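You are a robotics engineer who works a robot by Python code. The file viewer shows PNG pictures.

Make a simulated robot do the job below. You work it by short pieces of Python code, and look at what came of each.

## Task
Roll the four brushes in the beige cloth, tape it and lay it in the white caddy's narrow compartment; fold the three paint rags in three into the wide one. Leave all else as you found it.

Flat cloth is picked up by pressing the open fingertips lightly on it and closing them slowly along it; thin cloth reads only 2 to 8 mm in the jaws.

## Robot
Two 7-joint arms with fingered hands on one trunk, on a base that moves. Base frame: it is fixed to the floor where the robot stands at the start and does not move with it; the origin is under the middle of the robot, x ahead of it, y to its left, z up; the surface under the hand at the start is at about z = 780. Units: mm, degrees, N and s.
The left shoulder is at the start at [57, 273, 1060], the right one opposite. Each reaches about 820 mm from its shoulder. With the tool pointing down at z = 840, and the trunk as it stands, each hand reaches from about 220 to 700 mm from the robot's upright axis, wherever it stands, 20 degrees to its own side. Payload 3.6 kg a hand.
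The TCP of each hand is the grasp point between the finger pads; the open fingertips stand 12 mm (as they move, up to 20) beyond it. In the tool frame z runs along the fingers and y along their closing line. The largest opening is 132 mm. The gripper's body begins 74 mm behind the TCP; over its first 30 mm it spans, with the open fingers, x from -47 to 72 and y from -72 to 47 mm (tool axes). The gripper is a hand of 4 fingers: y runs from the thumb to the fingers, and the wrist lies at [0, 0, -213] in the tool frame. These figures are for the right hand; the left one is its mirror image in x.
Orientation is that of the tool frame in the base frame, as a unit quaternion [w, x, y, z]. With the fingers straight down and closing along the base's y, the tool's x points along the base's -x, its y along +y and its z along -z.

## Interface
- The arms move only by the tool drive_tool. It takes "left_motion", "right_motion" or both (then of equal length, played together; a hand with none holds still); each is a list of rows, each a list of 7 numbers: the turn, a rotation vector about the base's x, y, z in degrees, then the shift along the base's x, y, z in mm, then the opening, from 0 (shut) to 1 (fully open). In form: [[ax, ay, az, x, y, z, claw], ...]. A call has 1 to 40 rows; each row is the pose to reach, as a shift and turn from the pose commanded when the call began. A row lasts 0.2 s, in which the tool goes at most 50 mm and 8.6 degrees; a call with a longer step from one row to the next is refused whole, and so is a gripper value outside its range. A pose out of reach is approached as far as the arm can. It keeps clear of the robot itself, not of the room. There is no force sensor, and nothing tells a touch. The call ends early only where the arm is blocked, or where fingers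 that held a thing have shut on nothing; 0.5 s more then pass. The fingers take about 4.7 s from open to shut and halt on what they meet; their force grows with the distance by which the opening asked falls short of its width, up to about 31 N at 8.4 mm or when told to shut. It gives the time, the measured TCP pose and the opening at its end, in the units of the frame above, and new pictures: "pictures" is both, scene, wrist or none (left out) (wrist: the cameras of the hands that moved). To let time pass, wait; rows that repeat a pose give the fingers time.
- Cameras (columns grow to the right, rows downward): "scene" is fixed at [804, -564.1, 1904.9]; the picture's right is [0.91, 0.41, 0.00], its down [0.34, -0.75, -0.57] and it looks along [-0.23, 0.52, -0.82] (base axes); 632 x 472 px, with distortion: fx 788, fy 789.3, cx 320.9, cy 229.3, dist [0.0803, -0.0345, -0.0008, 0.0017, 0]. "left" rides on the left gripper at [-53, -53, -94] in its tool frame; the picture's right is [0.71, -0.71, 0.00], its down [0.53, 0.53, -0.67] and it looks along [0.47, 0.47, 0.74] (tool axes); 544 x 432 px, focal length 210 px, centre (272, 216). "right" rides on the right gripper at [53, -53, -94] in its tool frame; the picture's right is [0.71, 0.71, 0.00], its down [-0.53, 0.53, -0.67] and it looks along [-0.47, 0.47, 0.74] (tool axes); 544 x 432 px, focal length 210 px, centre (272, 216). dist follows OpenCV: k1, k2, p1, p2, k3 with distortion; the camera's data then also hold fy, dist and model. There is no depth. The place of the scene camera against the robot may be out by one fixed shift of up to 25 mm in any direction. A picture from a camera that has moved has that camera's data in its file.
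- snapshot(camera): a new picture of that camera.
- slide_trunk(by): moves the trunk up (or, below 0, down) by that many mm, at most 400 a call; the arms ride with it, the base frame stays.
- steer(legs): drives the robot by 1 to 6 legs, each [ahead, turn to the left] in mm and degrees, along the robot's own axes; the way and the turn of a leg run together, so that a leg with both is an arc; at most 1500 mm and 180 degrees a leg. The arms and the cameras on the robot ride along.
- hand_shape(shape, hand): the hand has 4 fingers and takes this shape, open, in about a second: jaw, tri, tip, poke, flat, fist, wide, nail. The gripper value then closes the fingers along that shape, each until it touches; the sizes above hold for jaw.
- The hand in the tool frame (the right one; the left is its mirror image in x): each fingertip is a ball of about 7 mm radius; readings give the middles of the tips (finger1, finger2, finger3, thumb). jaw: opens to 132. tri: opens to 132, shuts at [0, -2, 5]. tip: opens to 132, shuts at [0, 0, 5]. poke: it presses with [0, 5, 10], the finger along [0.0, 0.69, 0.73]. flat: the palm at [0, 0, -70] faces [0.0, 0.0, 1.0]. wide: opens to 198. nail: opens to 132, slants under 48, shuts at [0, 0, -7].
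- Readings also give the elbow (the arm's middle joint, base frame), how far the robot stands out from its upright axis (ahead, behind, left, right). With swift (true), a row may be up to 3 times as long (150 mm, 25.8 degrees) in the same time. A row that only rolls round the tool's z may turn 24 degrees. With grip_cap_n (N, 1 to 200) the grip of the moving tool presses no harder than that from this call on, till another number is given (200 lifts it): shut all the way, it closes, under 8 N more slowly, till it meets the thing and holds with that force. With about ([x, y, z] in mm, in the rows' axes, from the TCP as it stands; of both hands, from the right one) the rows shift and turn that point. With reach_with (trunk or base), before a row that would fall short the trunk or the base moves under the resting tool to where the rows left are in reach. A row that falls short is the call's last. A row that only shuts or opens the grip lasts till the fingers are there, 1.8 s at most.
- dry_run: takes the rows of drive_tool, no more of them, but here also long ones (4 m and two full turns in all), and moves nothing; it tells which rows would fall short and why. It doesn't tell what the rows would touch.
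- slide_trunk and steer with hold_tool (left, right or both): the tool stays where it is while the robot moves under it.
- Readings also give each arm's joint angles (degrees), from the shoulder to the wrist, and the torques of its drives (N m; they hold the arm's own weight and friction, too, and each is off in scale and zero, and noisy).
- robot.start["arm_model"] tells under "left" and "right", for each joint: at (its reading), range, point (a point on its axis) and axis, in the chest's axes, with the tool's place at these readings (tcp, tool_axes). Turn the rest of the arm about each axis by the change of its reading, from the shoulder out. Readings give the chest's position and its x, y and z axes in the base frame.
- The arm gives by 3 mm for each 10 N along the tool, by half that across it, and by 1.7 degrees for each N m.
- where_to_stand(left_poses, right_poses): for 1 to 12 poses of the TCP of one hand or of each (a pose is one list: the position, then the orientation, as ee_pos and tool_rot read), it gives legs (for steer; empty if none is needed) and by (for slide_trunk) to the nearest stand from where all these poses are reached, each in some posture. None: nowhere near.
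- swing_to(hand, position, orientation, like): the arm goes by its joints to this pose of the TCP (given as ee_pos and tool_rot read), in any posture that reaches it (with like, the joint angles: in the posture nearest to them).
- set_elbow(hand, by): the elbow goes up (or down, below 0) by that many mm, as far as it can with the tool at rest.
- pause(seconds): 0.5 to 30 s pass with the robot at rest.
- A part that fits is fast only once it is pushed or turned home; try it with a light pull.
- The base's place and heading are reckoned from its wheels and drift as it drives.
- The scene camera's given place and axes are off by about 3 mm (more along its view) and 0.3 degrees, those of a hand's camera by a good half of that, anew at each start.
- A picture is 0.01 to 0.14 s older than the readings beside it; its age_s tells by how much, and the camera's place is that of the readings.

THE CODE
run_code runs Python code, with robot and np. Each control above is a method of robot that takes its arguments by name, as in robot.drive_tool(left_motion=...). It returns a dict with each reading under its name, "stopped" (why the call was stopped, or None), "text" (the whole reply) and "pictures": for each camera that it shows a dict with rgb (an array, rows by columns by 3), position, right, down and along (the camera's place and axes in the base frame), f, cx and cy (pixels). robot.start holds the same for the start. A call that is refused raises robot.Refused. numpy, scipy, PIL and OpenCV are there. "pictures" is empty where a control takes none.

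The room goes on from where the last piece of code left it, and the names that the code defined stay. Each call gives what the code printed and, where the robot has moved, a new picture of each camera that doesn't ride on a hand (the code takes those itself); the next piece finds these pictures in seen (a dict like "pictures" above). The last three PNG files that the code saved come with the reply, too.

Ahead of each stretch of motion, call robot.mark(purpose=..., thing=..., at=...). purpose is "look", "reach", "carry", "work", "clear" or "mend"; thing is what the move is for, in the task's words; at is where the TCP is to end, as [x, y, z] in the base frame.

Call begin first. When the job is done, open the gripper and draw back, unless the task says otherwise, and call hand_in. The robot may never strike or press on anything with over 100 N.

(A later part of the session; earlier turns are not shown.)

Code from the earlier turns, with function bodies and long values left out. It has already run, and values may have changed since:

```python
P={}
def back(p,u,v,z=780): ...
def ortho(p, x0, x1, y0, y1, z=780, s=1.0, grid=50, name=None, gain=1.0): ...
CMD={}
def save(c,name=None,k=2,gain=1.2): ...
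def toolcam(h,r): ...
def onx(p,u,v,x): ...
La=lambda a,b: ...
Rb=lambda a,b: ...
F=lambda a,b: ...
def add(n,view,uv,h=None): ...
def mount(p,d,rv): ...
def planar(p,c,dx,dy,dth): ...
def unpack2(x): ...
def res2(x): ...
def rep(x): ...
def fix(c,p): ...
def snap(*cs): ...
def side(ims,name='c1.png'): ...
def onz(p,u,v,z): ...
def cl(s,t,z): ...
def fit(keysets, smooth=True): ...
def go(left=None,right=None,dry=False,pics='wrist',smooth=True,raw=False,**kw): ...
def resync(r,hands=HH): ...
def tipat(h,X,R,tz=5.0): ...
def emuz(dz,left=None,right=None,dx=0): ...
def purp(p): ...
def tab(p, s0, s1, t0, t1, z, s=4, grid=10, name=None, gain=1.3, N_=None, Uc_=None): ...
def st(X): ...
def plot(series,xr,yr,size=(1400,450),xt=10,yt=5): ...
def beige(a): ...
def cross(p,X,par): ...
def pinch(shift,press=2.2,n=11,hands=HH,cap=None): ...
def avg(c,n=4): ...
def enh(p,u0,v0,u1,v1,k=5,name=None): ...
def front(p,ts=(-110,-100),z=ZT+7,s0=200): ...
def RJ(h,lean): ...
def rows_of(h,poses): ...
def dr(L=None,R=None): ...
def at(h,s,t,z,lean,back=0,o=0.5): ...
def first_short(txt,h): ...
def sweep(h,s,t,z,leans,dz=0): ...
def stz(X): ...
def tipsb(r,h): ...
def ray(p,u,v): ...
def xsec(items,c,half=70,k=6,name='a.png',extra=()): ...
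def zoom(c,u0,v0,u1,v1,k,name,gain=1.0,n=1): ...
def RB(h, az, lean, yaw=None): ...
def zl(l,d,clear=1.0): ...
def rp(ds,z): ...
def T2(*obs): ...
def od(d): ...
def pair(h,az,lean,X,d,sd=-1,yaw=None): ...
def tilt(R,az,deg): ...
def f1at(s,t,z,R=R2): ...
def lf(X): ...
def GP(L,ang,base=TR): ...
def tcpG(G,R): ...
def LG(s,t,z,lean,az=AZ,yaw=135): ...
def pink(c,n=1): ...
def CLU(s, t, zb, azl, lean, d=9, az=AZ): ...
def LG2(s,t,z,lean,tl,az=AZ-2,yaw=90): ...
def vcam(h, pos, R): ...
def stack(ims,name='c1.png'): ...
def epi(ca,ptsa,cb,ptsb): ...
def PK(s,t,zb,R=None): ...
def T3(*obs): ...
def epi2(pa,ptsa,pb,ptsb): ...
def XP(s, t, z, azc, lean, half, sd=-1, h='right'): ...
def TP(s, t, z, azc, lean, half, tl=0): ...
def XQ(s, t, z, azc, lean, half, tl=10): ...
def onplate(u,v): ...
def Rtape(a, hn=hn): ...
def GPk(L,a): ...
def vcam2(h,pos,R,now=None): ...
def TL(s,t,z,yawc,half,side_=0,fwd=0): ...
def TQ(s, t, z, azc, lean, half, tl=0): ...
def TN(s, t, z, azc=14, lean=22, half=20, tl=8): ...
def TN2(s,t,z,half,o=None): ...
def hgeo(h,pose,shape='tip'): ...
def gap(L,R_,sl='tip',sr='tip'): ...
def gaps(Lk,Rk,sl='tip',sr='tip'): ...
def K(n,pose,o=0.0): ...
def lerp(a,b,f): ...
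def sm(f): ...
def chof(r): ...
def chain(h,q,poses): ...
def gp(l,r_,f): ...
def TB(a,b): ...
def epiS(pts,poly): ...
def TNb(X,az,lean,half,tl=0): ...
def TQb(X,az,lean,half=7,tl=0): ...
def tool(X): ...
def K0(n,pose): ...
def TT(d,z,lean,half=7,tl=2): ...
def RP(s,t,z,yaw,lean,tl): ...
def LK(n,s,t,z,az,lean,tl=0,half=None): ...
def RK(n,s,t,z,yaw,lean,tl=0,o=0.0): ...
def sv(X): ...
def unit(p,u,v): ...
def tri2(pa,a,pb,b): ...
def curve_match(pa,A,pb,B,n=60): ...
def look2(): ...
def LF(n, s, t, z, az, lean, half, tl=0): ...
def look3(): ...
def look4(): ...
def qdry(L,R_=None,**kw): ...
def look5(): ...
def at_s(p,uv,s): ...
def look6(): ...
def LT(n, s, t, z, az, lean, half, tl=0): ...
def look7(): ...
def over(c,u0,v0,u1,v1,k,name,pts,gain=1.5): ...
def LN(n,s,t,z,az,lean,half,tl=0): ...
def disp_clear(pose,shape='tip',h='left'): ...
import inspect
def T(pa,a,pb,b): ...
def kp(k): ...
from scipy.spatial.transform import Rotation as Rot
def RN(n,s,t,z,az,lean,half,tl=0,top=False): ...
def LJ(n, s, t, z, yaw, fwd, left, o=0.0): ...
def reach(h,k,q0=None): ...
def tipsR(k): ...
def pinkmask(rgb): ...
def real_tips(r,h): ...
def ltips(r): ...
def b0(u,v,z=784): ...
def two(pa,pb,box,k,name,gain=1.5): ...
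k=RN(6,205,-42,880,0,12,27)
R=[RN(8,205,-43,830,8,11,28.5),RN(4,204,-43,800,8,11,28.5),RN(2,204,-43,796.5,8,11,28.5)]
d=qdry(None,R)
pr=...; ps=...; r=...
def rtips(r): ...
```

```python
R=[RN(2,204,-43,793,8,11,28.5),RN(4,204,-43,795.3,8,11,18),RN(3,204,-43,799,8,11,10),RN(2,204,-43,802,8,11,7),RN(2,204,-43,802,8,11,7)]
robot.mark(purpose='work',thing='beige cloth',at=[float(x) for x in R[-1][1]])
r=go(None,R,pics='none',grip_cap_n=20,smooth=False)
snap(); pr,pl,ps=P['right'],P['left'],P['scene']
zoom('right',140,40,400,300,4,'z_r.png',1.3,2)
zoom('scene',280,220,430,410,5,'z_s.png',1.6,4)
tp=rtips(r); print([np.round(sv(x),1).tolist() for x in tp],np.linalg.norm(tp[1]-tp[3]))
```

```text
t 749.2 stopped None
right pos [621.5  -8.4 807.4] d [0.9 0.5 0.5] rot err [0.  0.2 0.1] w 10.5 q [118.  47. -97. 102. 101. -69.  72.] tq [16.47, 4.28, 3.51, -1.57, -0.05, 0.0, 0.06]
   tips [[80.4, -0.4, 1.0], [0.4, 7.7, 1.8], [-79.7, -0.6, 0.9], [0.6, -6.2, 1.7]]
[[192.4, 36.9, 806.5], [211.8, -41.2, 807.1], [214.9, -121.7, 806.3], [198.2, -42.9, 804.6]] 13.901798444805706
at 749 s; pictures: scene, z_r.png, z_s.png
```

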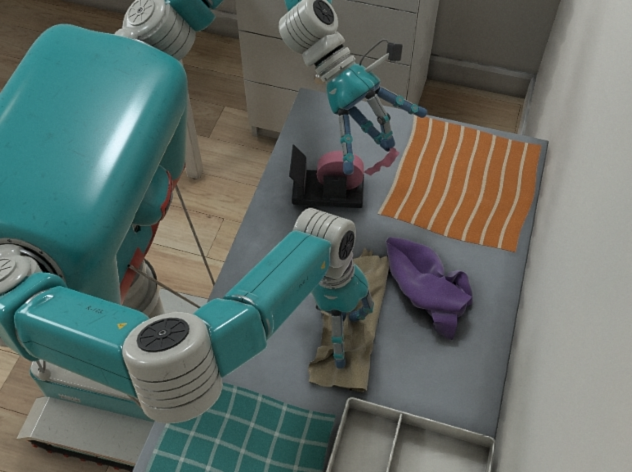

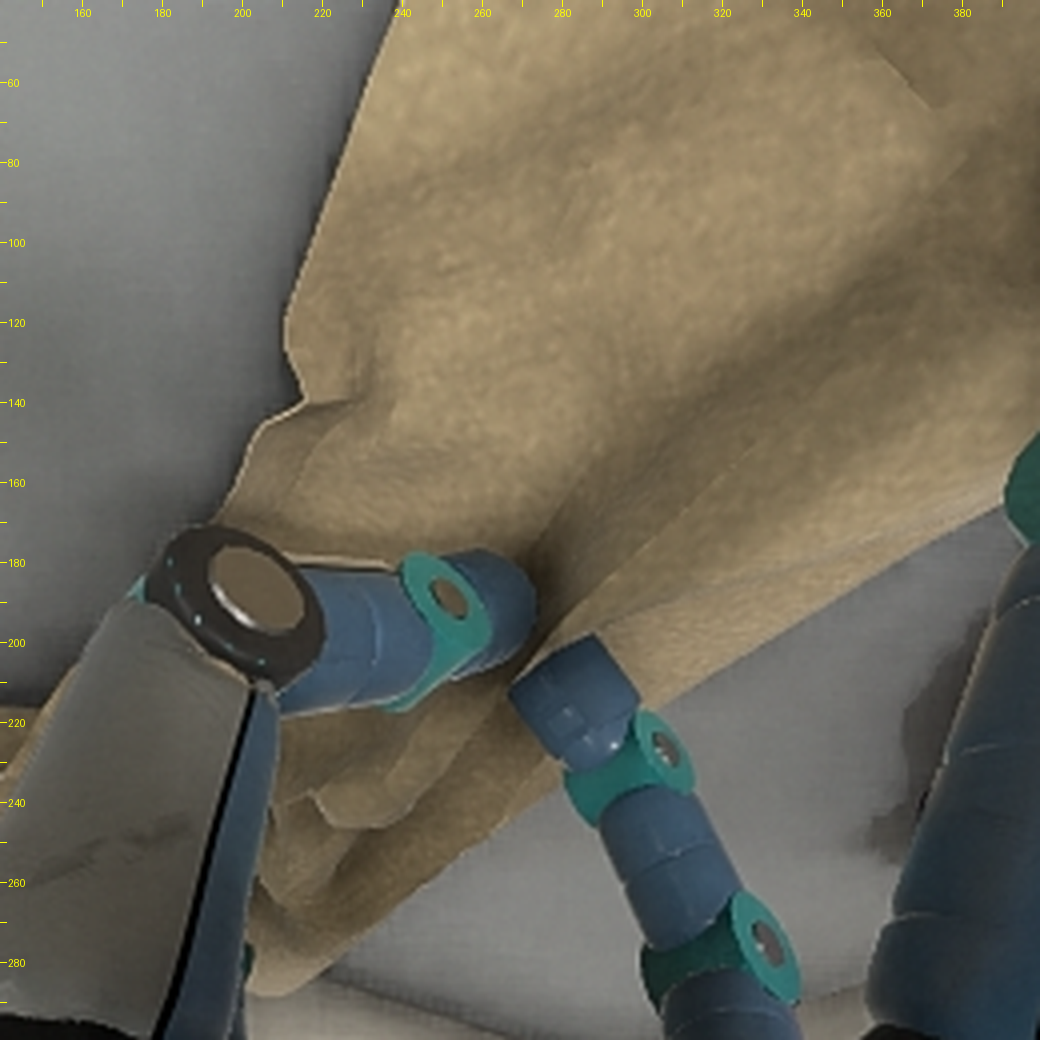

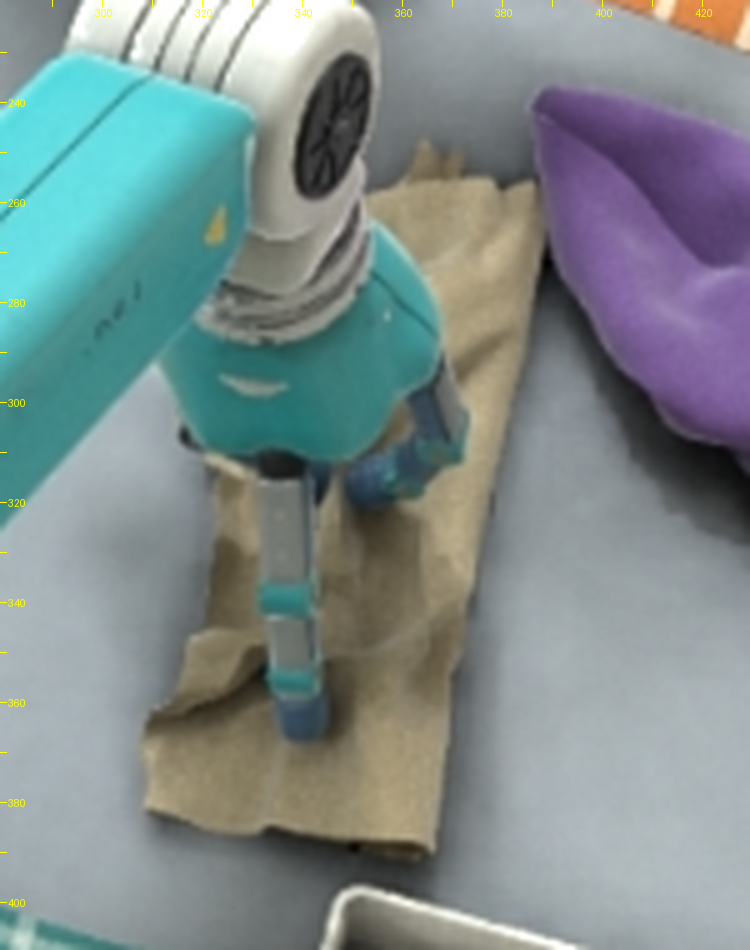

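```python
ps_a,pl_a=ps,pl
R=[RN(6,208,-43,827,8,8,7)]
r=go(None,R,pics='none')
snap(); pr,pl,ps=P['right'],P['left'],P['scene']
zoom('right',140,40,400,300,4,'z_r.png',1.3,2)
two(ps_a,ps,(295,230,410,410),5,'z_s.png')
two(pl_a,pl,(240,180,380,280),4,'z_l.png',1.2)
tp=rtips(r); print([np.round(sv(x),1).tolist() for x in tp],np.linalg.norm(tp[1]-tp[3]))
```

```text
t 750.8 stopped None
right pos [624.9  -7.9 832.3] d [0.1 0.5 0.3] rot err [0.3 0.2 0.1] w 10.5 q [120.  47. -96.  98. 107. -73.  66.] tq [16.02, 5.05, 3.92, -1.82, -0.05, 0.04, 0.05]
   tips [[74.8, 0.2, 4.1], [0.4, 7.7, 1.8], [-74.8, 0.4, 4.2], [0.6, -6.2, 1.7]]
[[197.6, 31.6, 828.7], [215.2, -41.1, 831.6], [219.0, -116.5, 827.8], [201.5, -42.8, 829.8]] 13.901798444805598
at 751 s; pictures: scene, z_r.png, z_s.png, z_l.png
```

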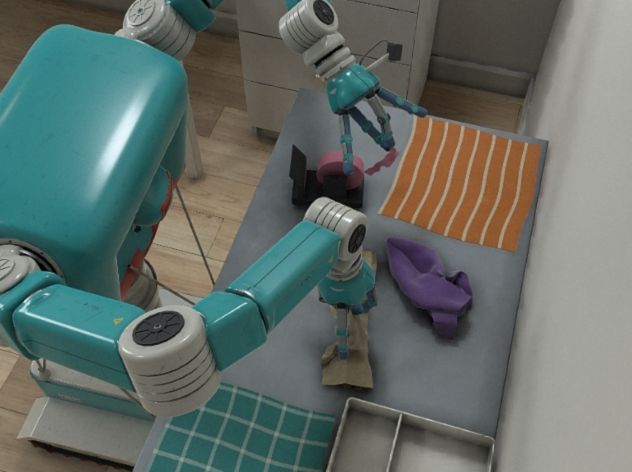

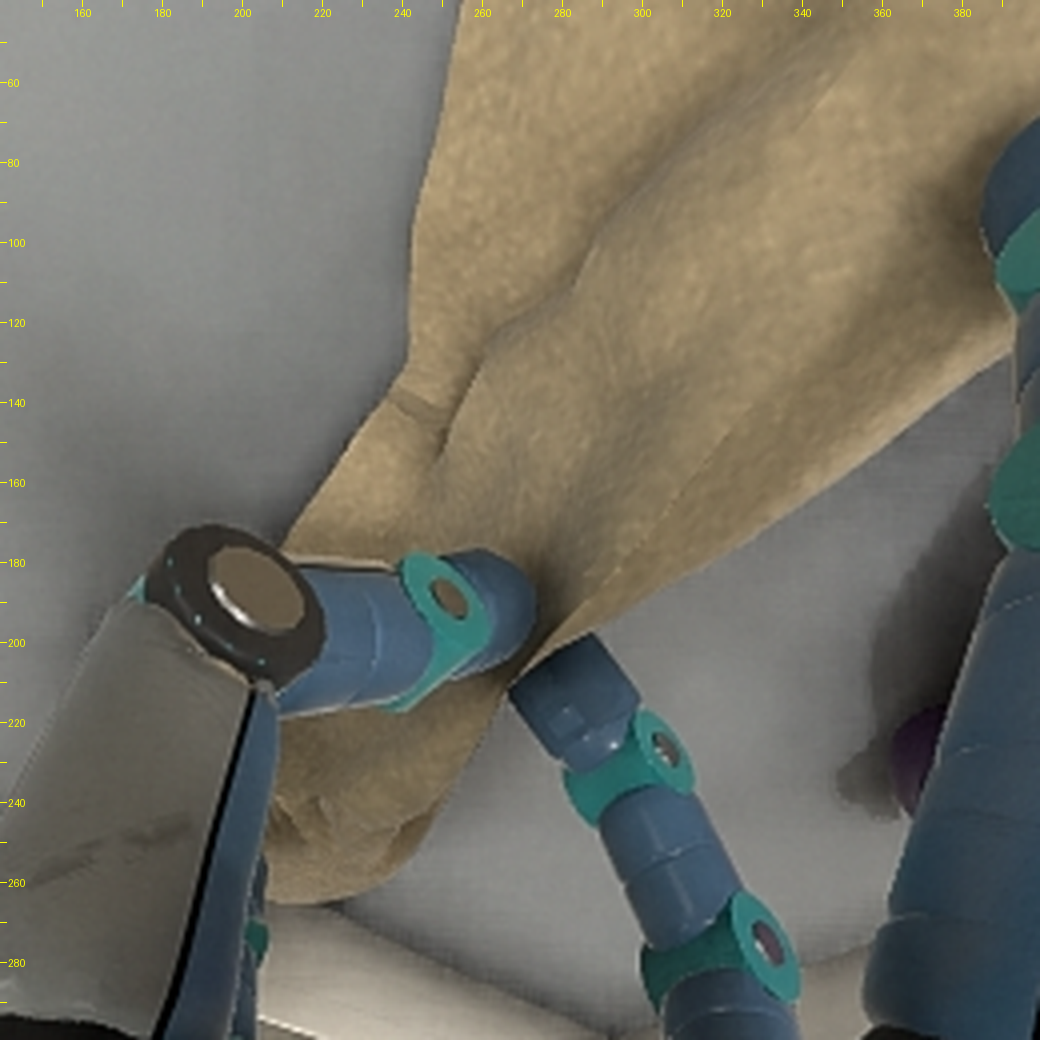

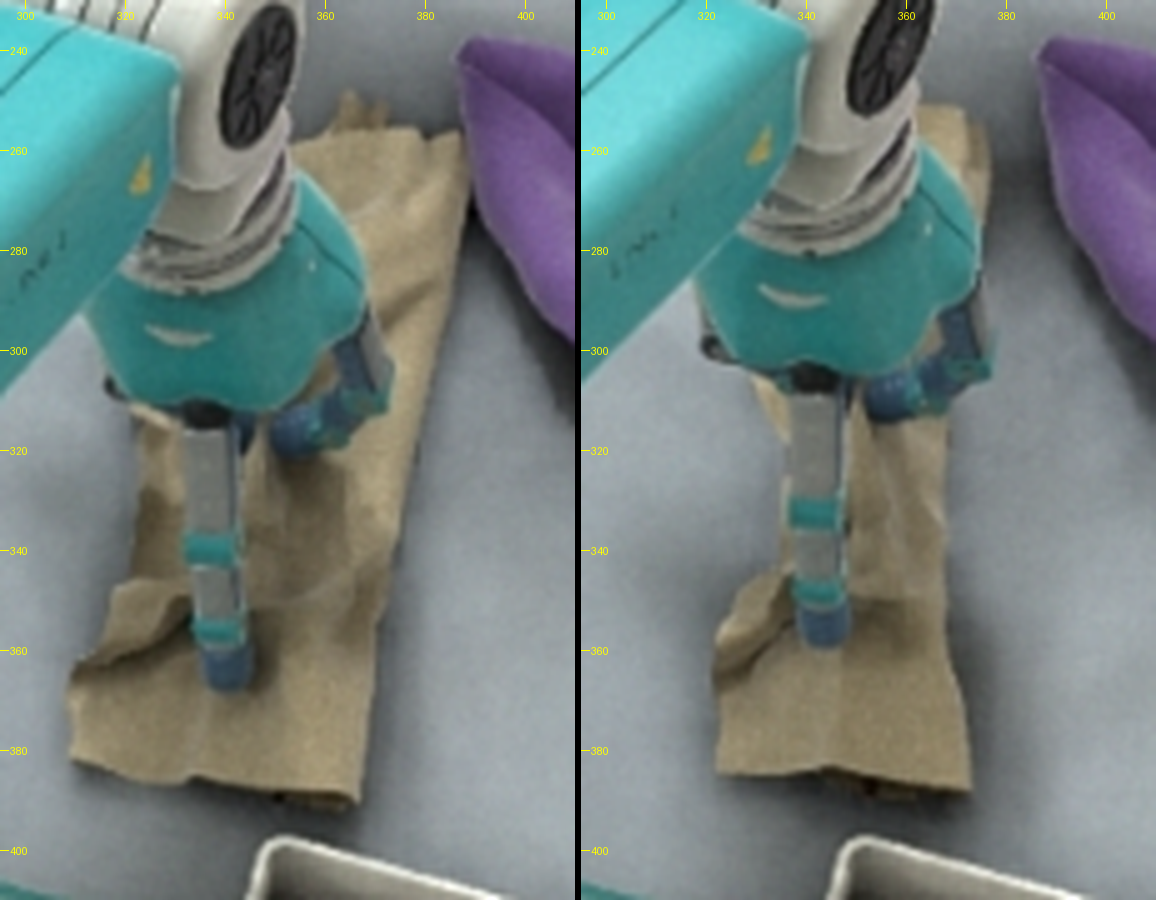

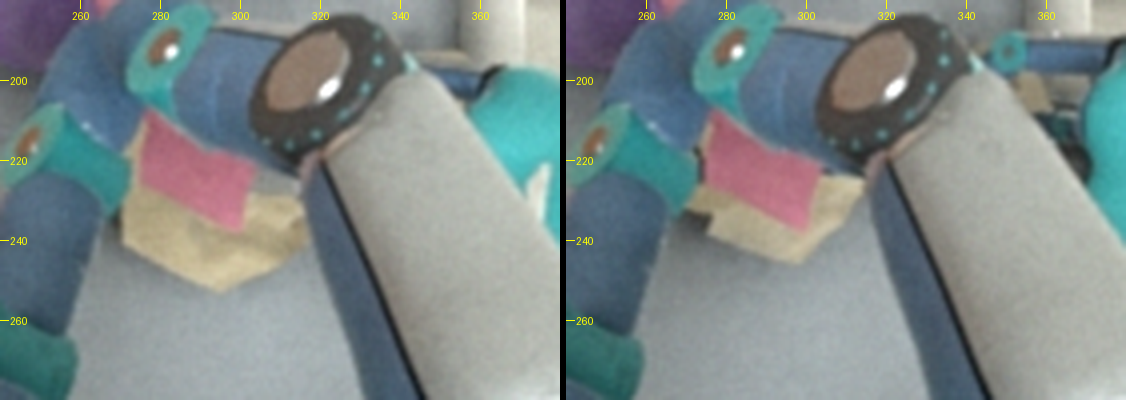

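```python
ps_a,pl_a,pr_a=ps,pl,pr
R=[RN(5,208,-43,843,8,6,7)]
r=go(None,R,pics='none')
snap(); pr,pl,ps=P['right'],P['left'],P['scene']
two(pr_a,pr,(170,0,420,300),2,'z_r.png',1.3)
two(ps_a,ps,(310,330,390,405),8,'z_s.png',2.0)
two(pl_a,pl,(240,180,380,280),4,'z_l.png',1.2)
tp=rtips(r); print([np.round(sv(x),1).tolist() for x in tp],np.linalg.norm(tp[1]-tp[3]))
```

```text
t 752.2 stopped None
right pos [625.2  -8.4 848.4] d [ 0.2 -0.   0.4] rot err [ 0.1 -0.   0.2] w 10.5 q [121.  47. -95.  95. 110. -76.  64.] tq [16.79, 5.39, 3.74, -1.7, -0.01, 0.02, 0.06]
   tips [[74.8, 0.2, 4.1], [0.4, 7.7, 1.8], [-74.8, 0.4, 4.2], [0.6, -6.2, 1.7]]
[[197.7, 31.0, 844.4], [215.4, -41.6, 847.4], [219.1, -117.0, 844.2], [201.7, -43.4, 846.1]] 13.901798444805609
at 753 s; pictures: scene, z_r.png, z_s.png, z_l.png
```

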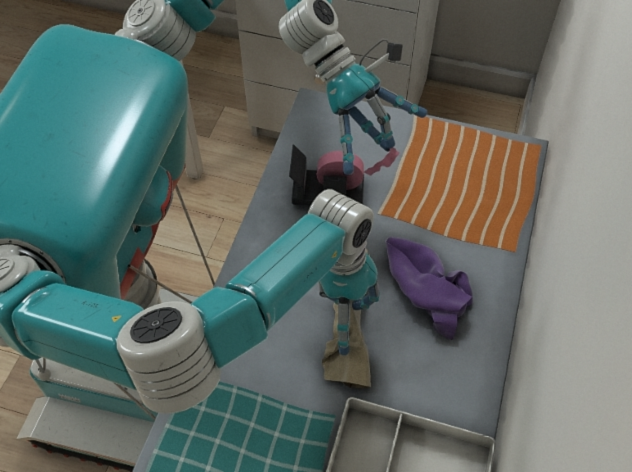

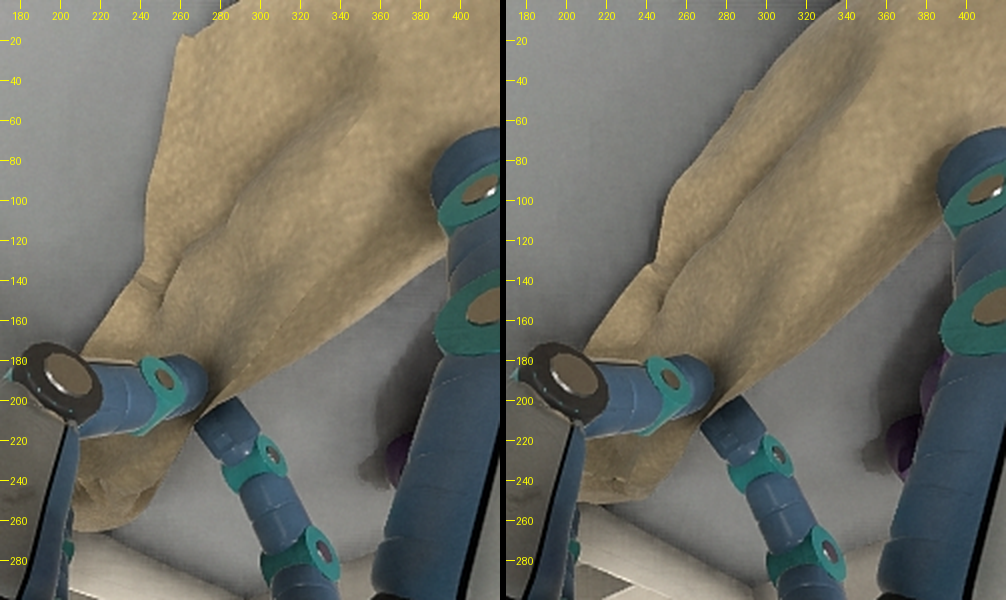

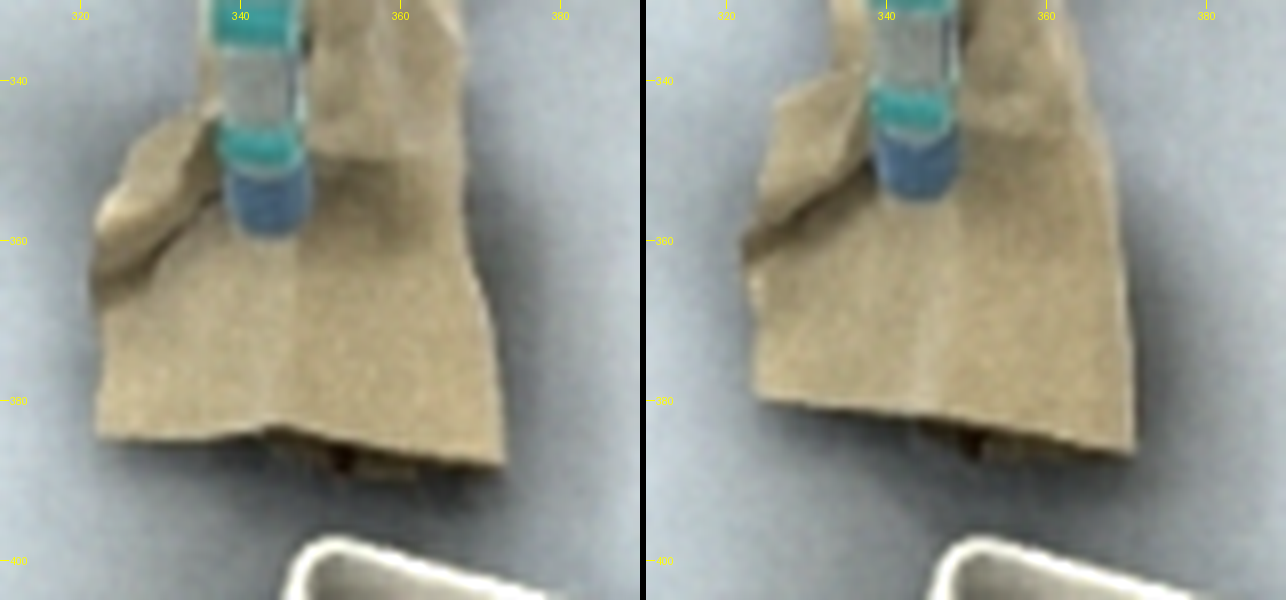

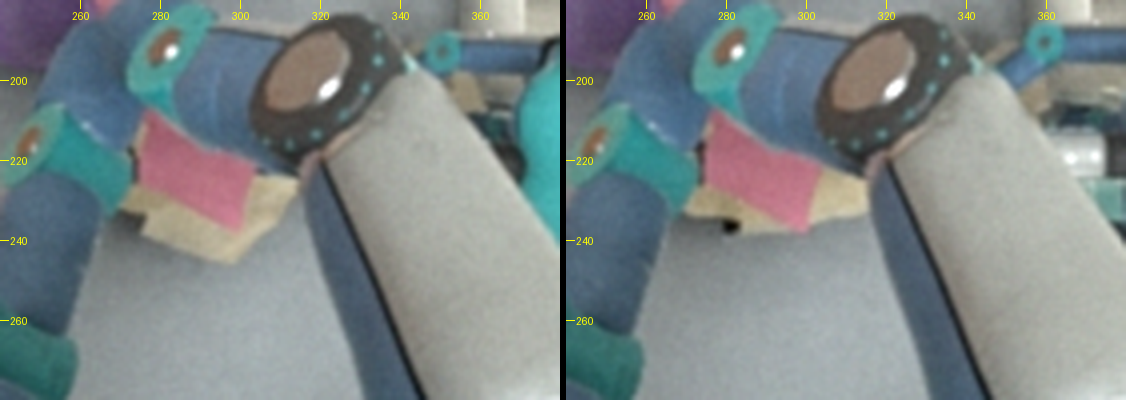

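```python
R=[RN(4,226,-40,836,10,-6,7),RN(5,248,-36,815,12,-20,7)]
d=qdry(None,R); print(d[:60])
if d.startswith('every'):
    ps_a,pl_a,pr_a=ps,pl,pr
    r=go(None,R,pics='none')
    snap(); pr,pl,ps=P['right'],P['left'],P['scene']
    zoom('right',120,0,420,300,3,'z_r.png',1.3,2)
    zoom('scene',295,220,425,410,5,'z_s.png',1.6,4)
    two(pl_a,pl,(240,180,380,280),4,'z_l.png',1.2)
    tp=rtips(r); print([np.round(sv(x),1).tolist() for x in tp],np.linalg.norm(tp[1]-tp[3]))
```

```text
every row is in reach
right fingertips at the last pose, as 
t 755.3 stopped None
right pos [666.1   4.2 820.4] d [0.  0.5 0.7] rot err [-0.1  0.1 -0.1] w 10.5 q [ 111.   25.  -93.   46.  123. -103.   34.] tq [19.79, 6.47, 1.83, -1.15, 0.07, -0.03, 0.03]
   tips [[74.8, 0.2, 4.1], [0.3, 5.5, 1.3], [-74.8, 0.4, 4.2], [-0.5, -6.3, 3.2]]
[[233.2, 37.8, 816.4], [254.3, -33.9, 817.3], [264.1, -108.6, 816.4], [243.0, -37.1, 819.6]] 11.978731151503416
at 755 s; pictures: scene, z_r.png, z_s.png, z_l.png
```

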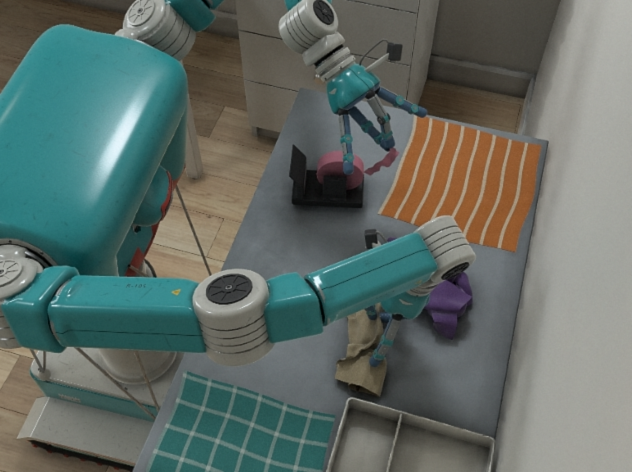

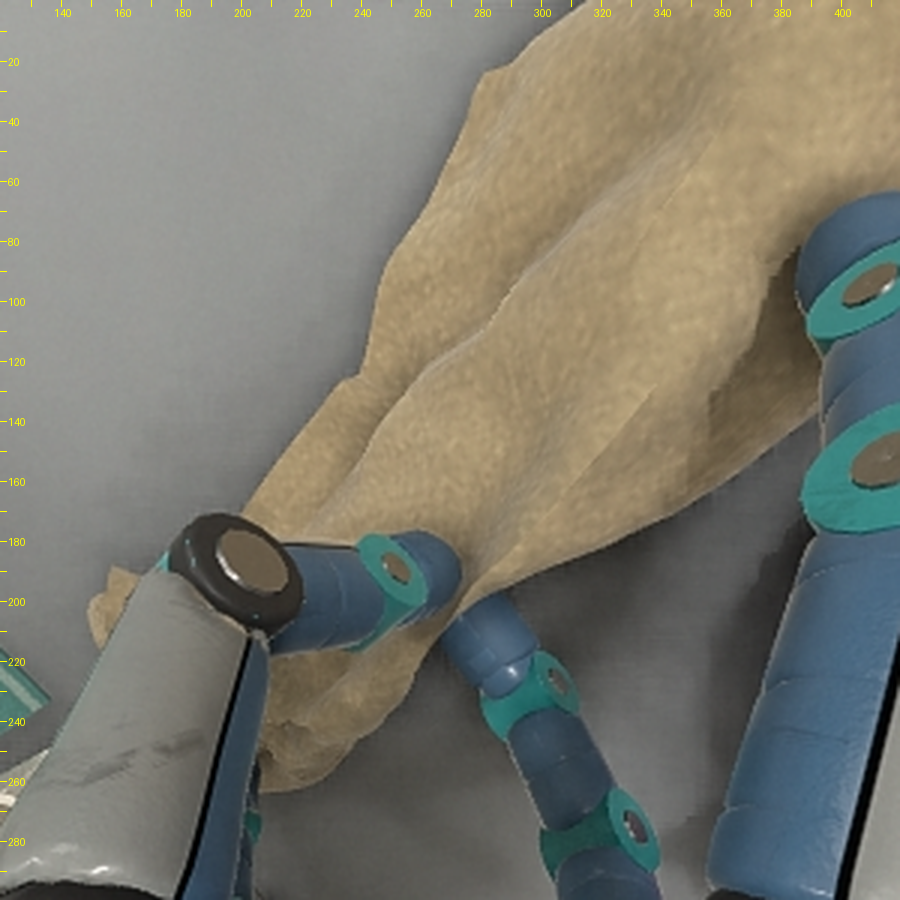

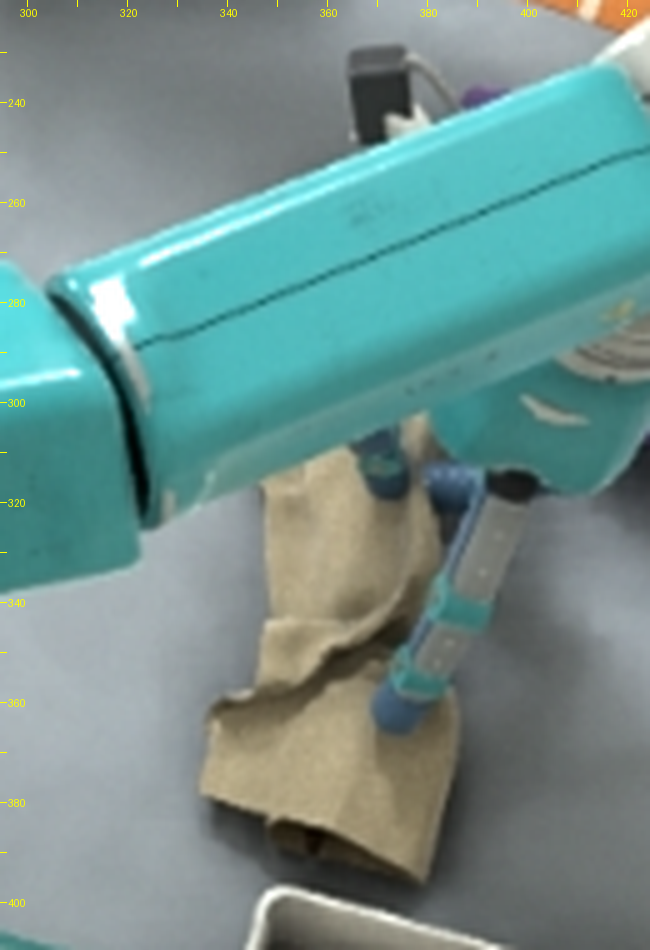

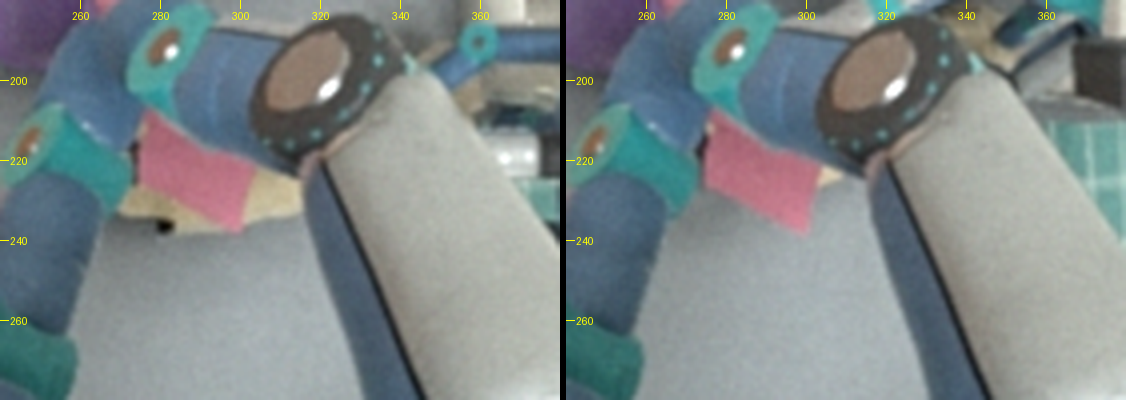

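```python
for z in (788,800):
    print(z,'near',[np.round(sv(back(pr,u,v,z)))[:2].tolist() for u,v in [(312,0),(281,25),(248,88),(238,125),(202,168)]])
print('crease',[np.round(sv(back(pr,u,v,808)))[:2].tolist() for u,v in [(340,55),(283,108),(250,135),(225,172)]])
print('far',[np.round(sv(back(pr,u,v,795)))[:2].tolist() for u,v in [(390,137),(345,170),(255,235)]])
print('scene near',[np.round(sv(back(ps,u,v,795)))[:2].tolist() for u,v in [(347,318),(348,340),(335,378),(348,387),(357,390),(380,396)]])
print('tri notch',T(pr,(238,125),ps,(348,317)), T(pr,(158,189),ps,(336,362)))
zoom('scene',330,300,400,402,10,'z_s.png',1.8,8)
zoom('right',170,0,420,230,4,'z_r.png',1.4,6)
```

```text
788 near [[177.0, 21.0], [176.0, 4.0], [190.0, -26.0], [203.0, -44.0], [212.0, -86.0]]
800 near [[181.0, 20.0], [180.0, 5.0], [192.0, -23.0], [205.0, -39.0], [213.0, -77.0]]
crease [[207.0, 22.0], [212.0, -10.0], [214.0, -33.0], [223.0, -59.0]]
far [[252.0, 30.0], [258.0, 4.0], [275.0, -75.0]]
scene near [[205.0, -41.0], [217.0, -78.0], [216.0, -145.0], [239.0, -153.0], [253.0, -154.0], [288.0, -152.0]]
tri notch (array([205.3, -40.1, 797. ]), np.float64(2.2)) (array([ 209.4, -121.6,  800. ]), np.float64(2.5))
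at 755 s; pictures: z_s.png, z_r.png
```

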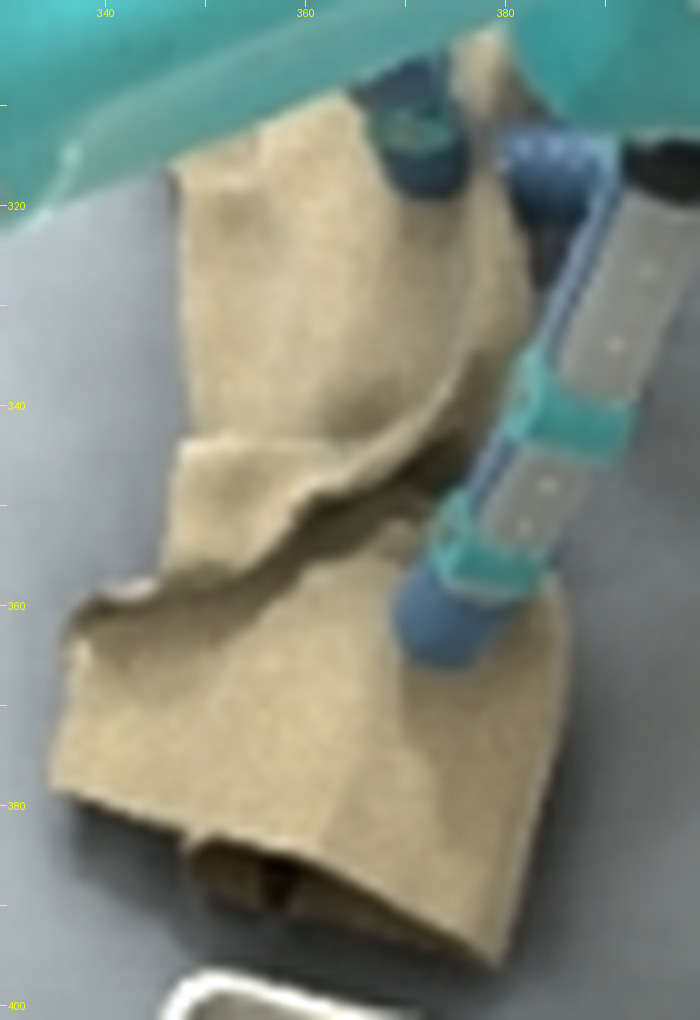

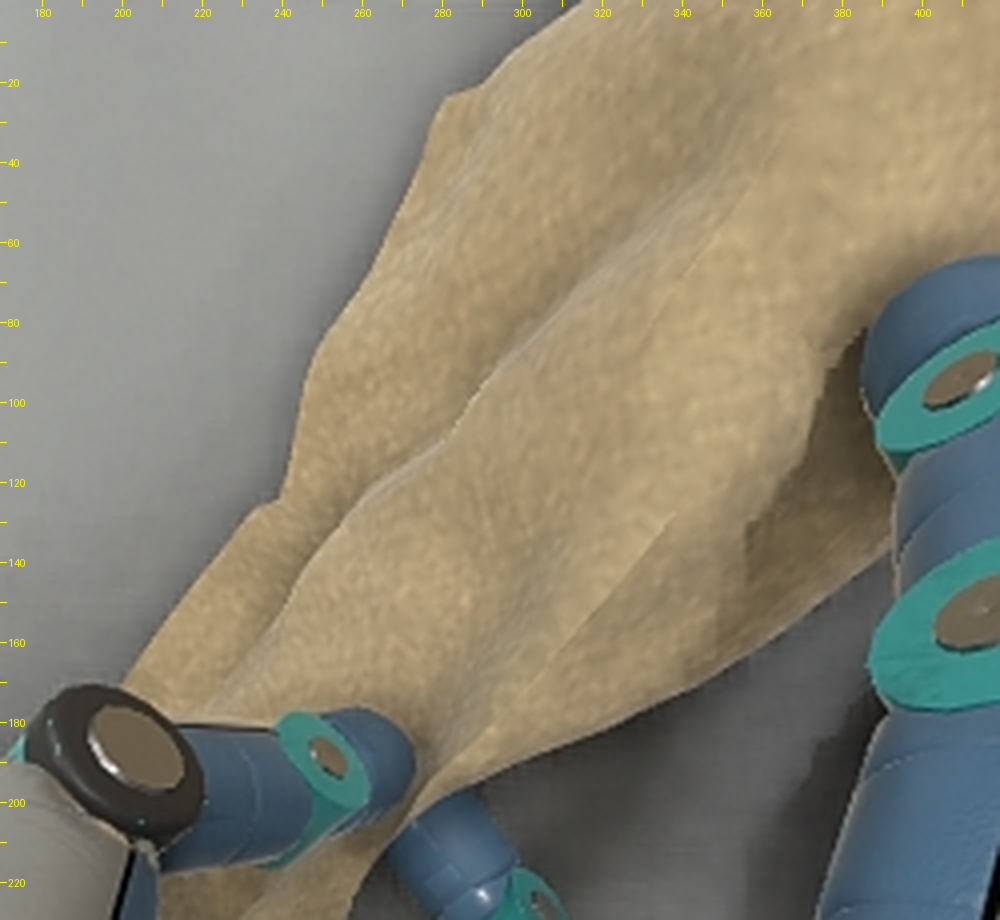

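```python
R=[RN(3,260,-33,808,13,-21,7),RN(4,276,-29,798,15,-21,7)]
d=qdry(None,R); print(d[:200])
if d.startswith('every'):
    ps_a,pl_a,pr_a=ps,pl,pr
    r=go(None,R,pics='none')
    snap(); pr,pl,ps=P['right'],P['left'],P['scene']
    zoom('right',120,0,420,300,3,'z_r.png',1.3,2)
    zoom('scene',310,220,440,410,5,'z_s.png',1.6,4)
    two(pl_a,pl,(220,150,380,280),4,'z_l.png',1.2)
    tp=rtips(r); print([np.round(sv(x),1).tolist() for x in tp],np.linalg.norm(tp[1]-tp[3]))
```

```text
right hand would fall short: row 7 (row 7: the arm is stretched; short by 5.0 mm and 0.0 degrees; the last pose is in reach with the trunk moved by -50.0 mm; with reach_with the robot looks for a plac
at 755 s; pictures: scene
```

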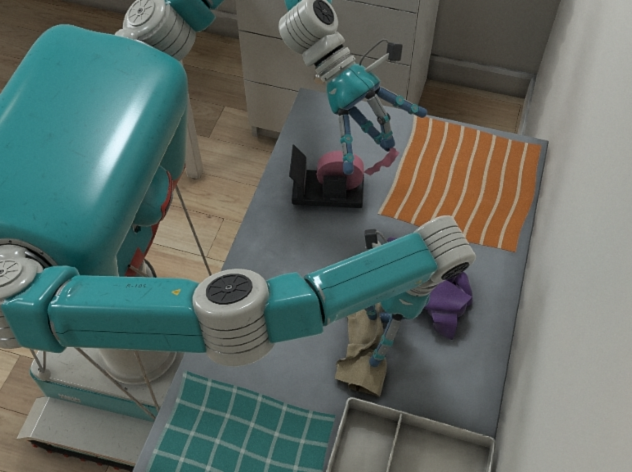

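```python
R=[RN(3,260,-33,808,13,-18,7),RN(4,276,-29,798,15,-13,7)]
d=qdry(None,R); print(d[:60])
if d.startswith('every'):
    ps_a,pl_a,pr_a=ps,pl,pr
    r=go(None,R,pics='none')
    snap(); pr,pl,ps=P['right'],P['left'],P['scene']
    zoom('right',120,0,420,300,3,'z_r.png',1.3,2)
    zoom('scene',310,220,440,410,5,'z_s.png',1.6,4)
    two(pl_a,pl,(220,150,380,280),4,'z_l.png',1.2)
    tp=rtips(r); print([np.round(sv(x),1).tolist() for x in tp],np.linalg.norm(tp[1]-tp[3]))
```

```text
every row is in reach
right fingertips at the last pose, as 
t 757.3 stopped None
right pos [693.   14.3 802.6] d [ 0.4  0.6 -0.3] rot err [ 0.1  0.2 -0.1] w 10.5 q [111.  23. -96.  43. 121. -96.  28.] tq [20.04, 6.72, 1.94, -1.2, 0.03, -0.04, 0.07]
   tips [[74.8, 0.2, 4.1], [0.3, 5.5, 1.3], [-74.8, 0.4, 4.2], [-0.5, -6.3, 3.2]]
[[257.6, 44.0, 798.8], [282.4, -26.5, 800.1], [296.3, -100.5, 798.2], [271.1, -30.4, 800.9]] 11.978731151503487
at 758 s; pictures: scene, z_r.png, z_s.png, z_l.png
```

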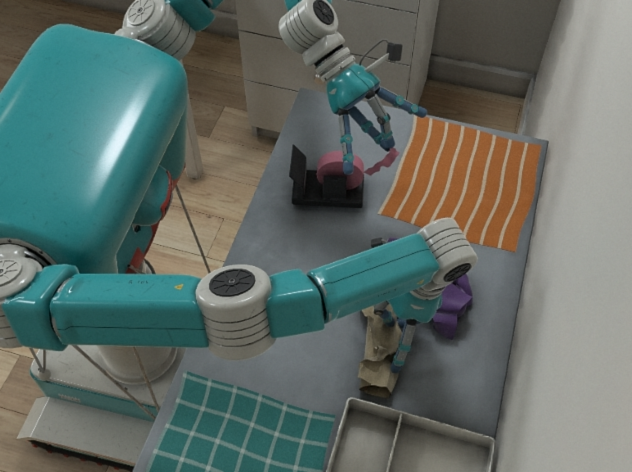

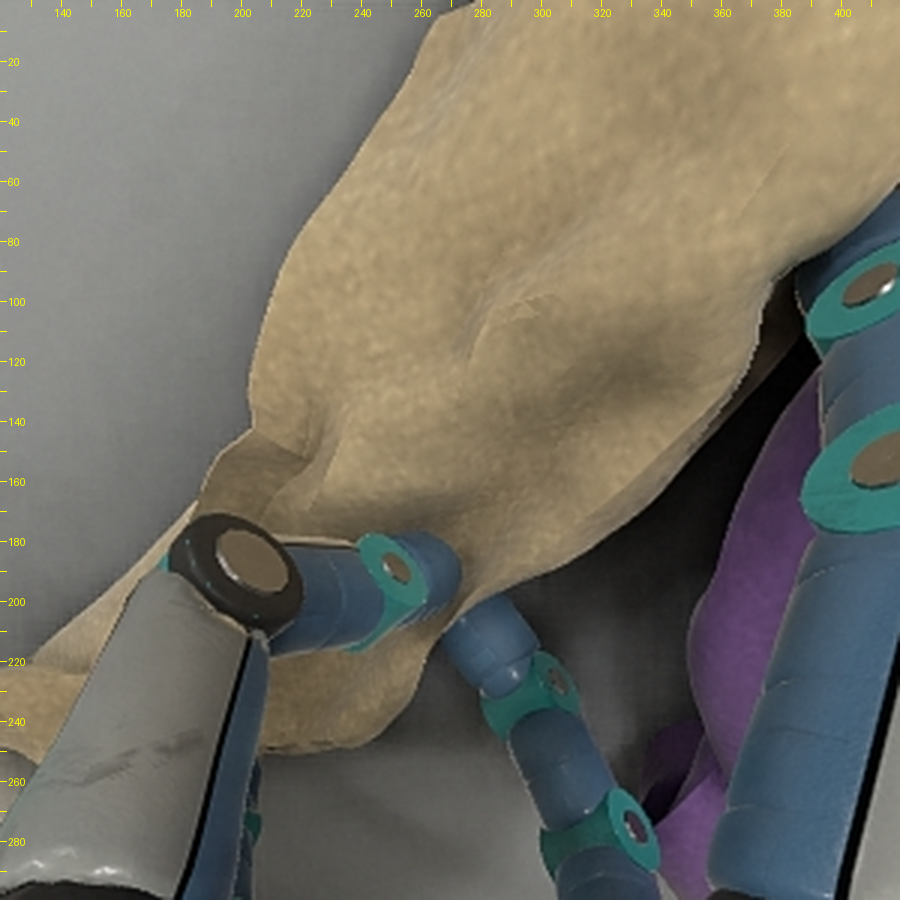

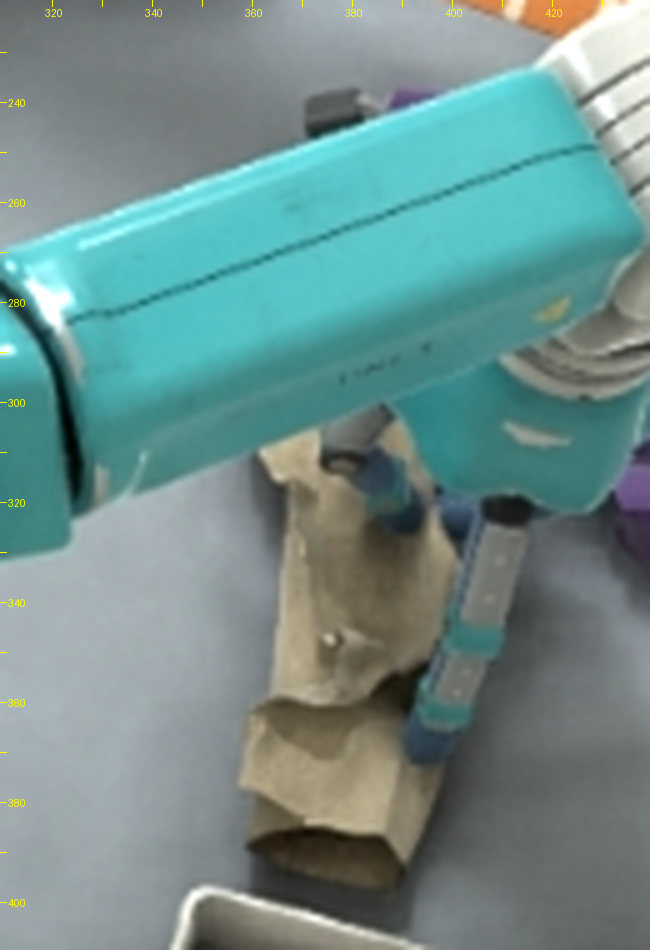

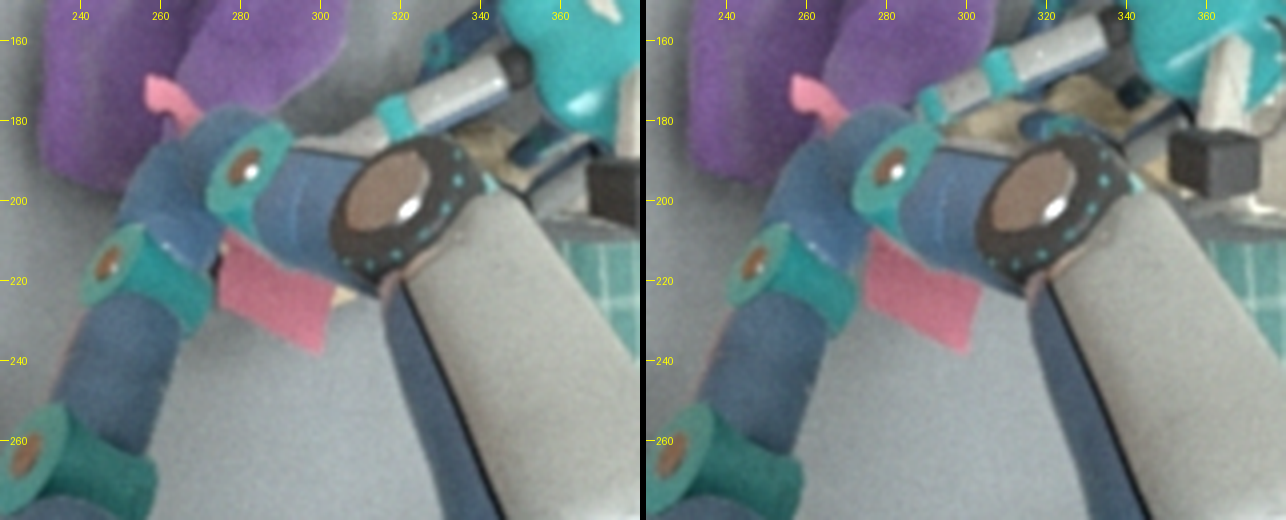

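```python
R=[RN(8,232,-40,797,12,-13,7),RN(3,240,-38,795,12,-13,7),RN(4,248,-36,796,12,-13,15),RN(5,244,-42,850,10,-5,15)]
d=qdry(None,R); print(d[:60])
if d.startswith('every'):
    robot.mark(purpose='work',thing='beige cloth',at=[float(x) for x in R[1][1]])
    r=go(None,R,pics='none')
    snap(); pr,pl,ps=P['right'],P['left'],P['scene']
    zoom('right',100,0,420,300,3,'z_r.png',1.3,2)
    zoom('scene',310,220,440,410,5,'z_s.png',1.6,4)
    zoom('left',220,150,380,280,6,'z_l.png',1.2,2)
```

```text
every row is in reach
right fingertips at the last pose, as 
t 762.3 stopped None
right pos [662.3  -2.7 855.4] d [0.7 0.4 0.4] rot err [-0.   0.2  0. ] w 17.6 q [118.  38. -95.  71. 120. -88.  46.] tq [18.5, 6.19, 3.2, -1.89, 0.06, -0.02, 0.06]
   tips [[94.8, 0.1, -8.5], [-0.2, 14.3, 4.3], [-96.8, 0.4, -8.9], [0.2, -14.2, 5.3]]
at 764 s; pictures: scene, z_r.png, z_s.png, z_l.png
```

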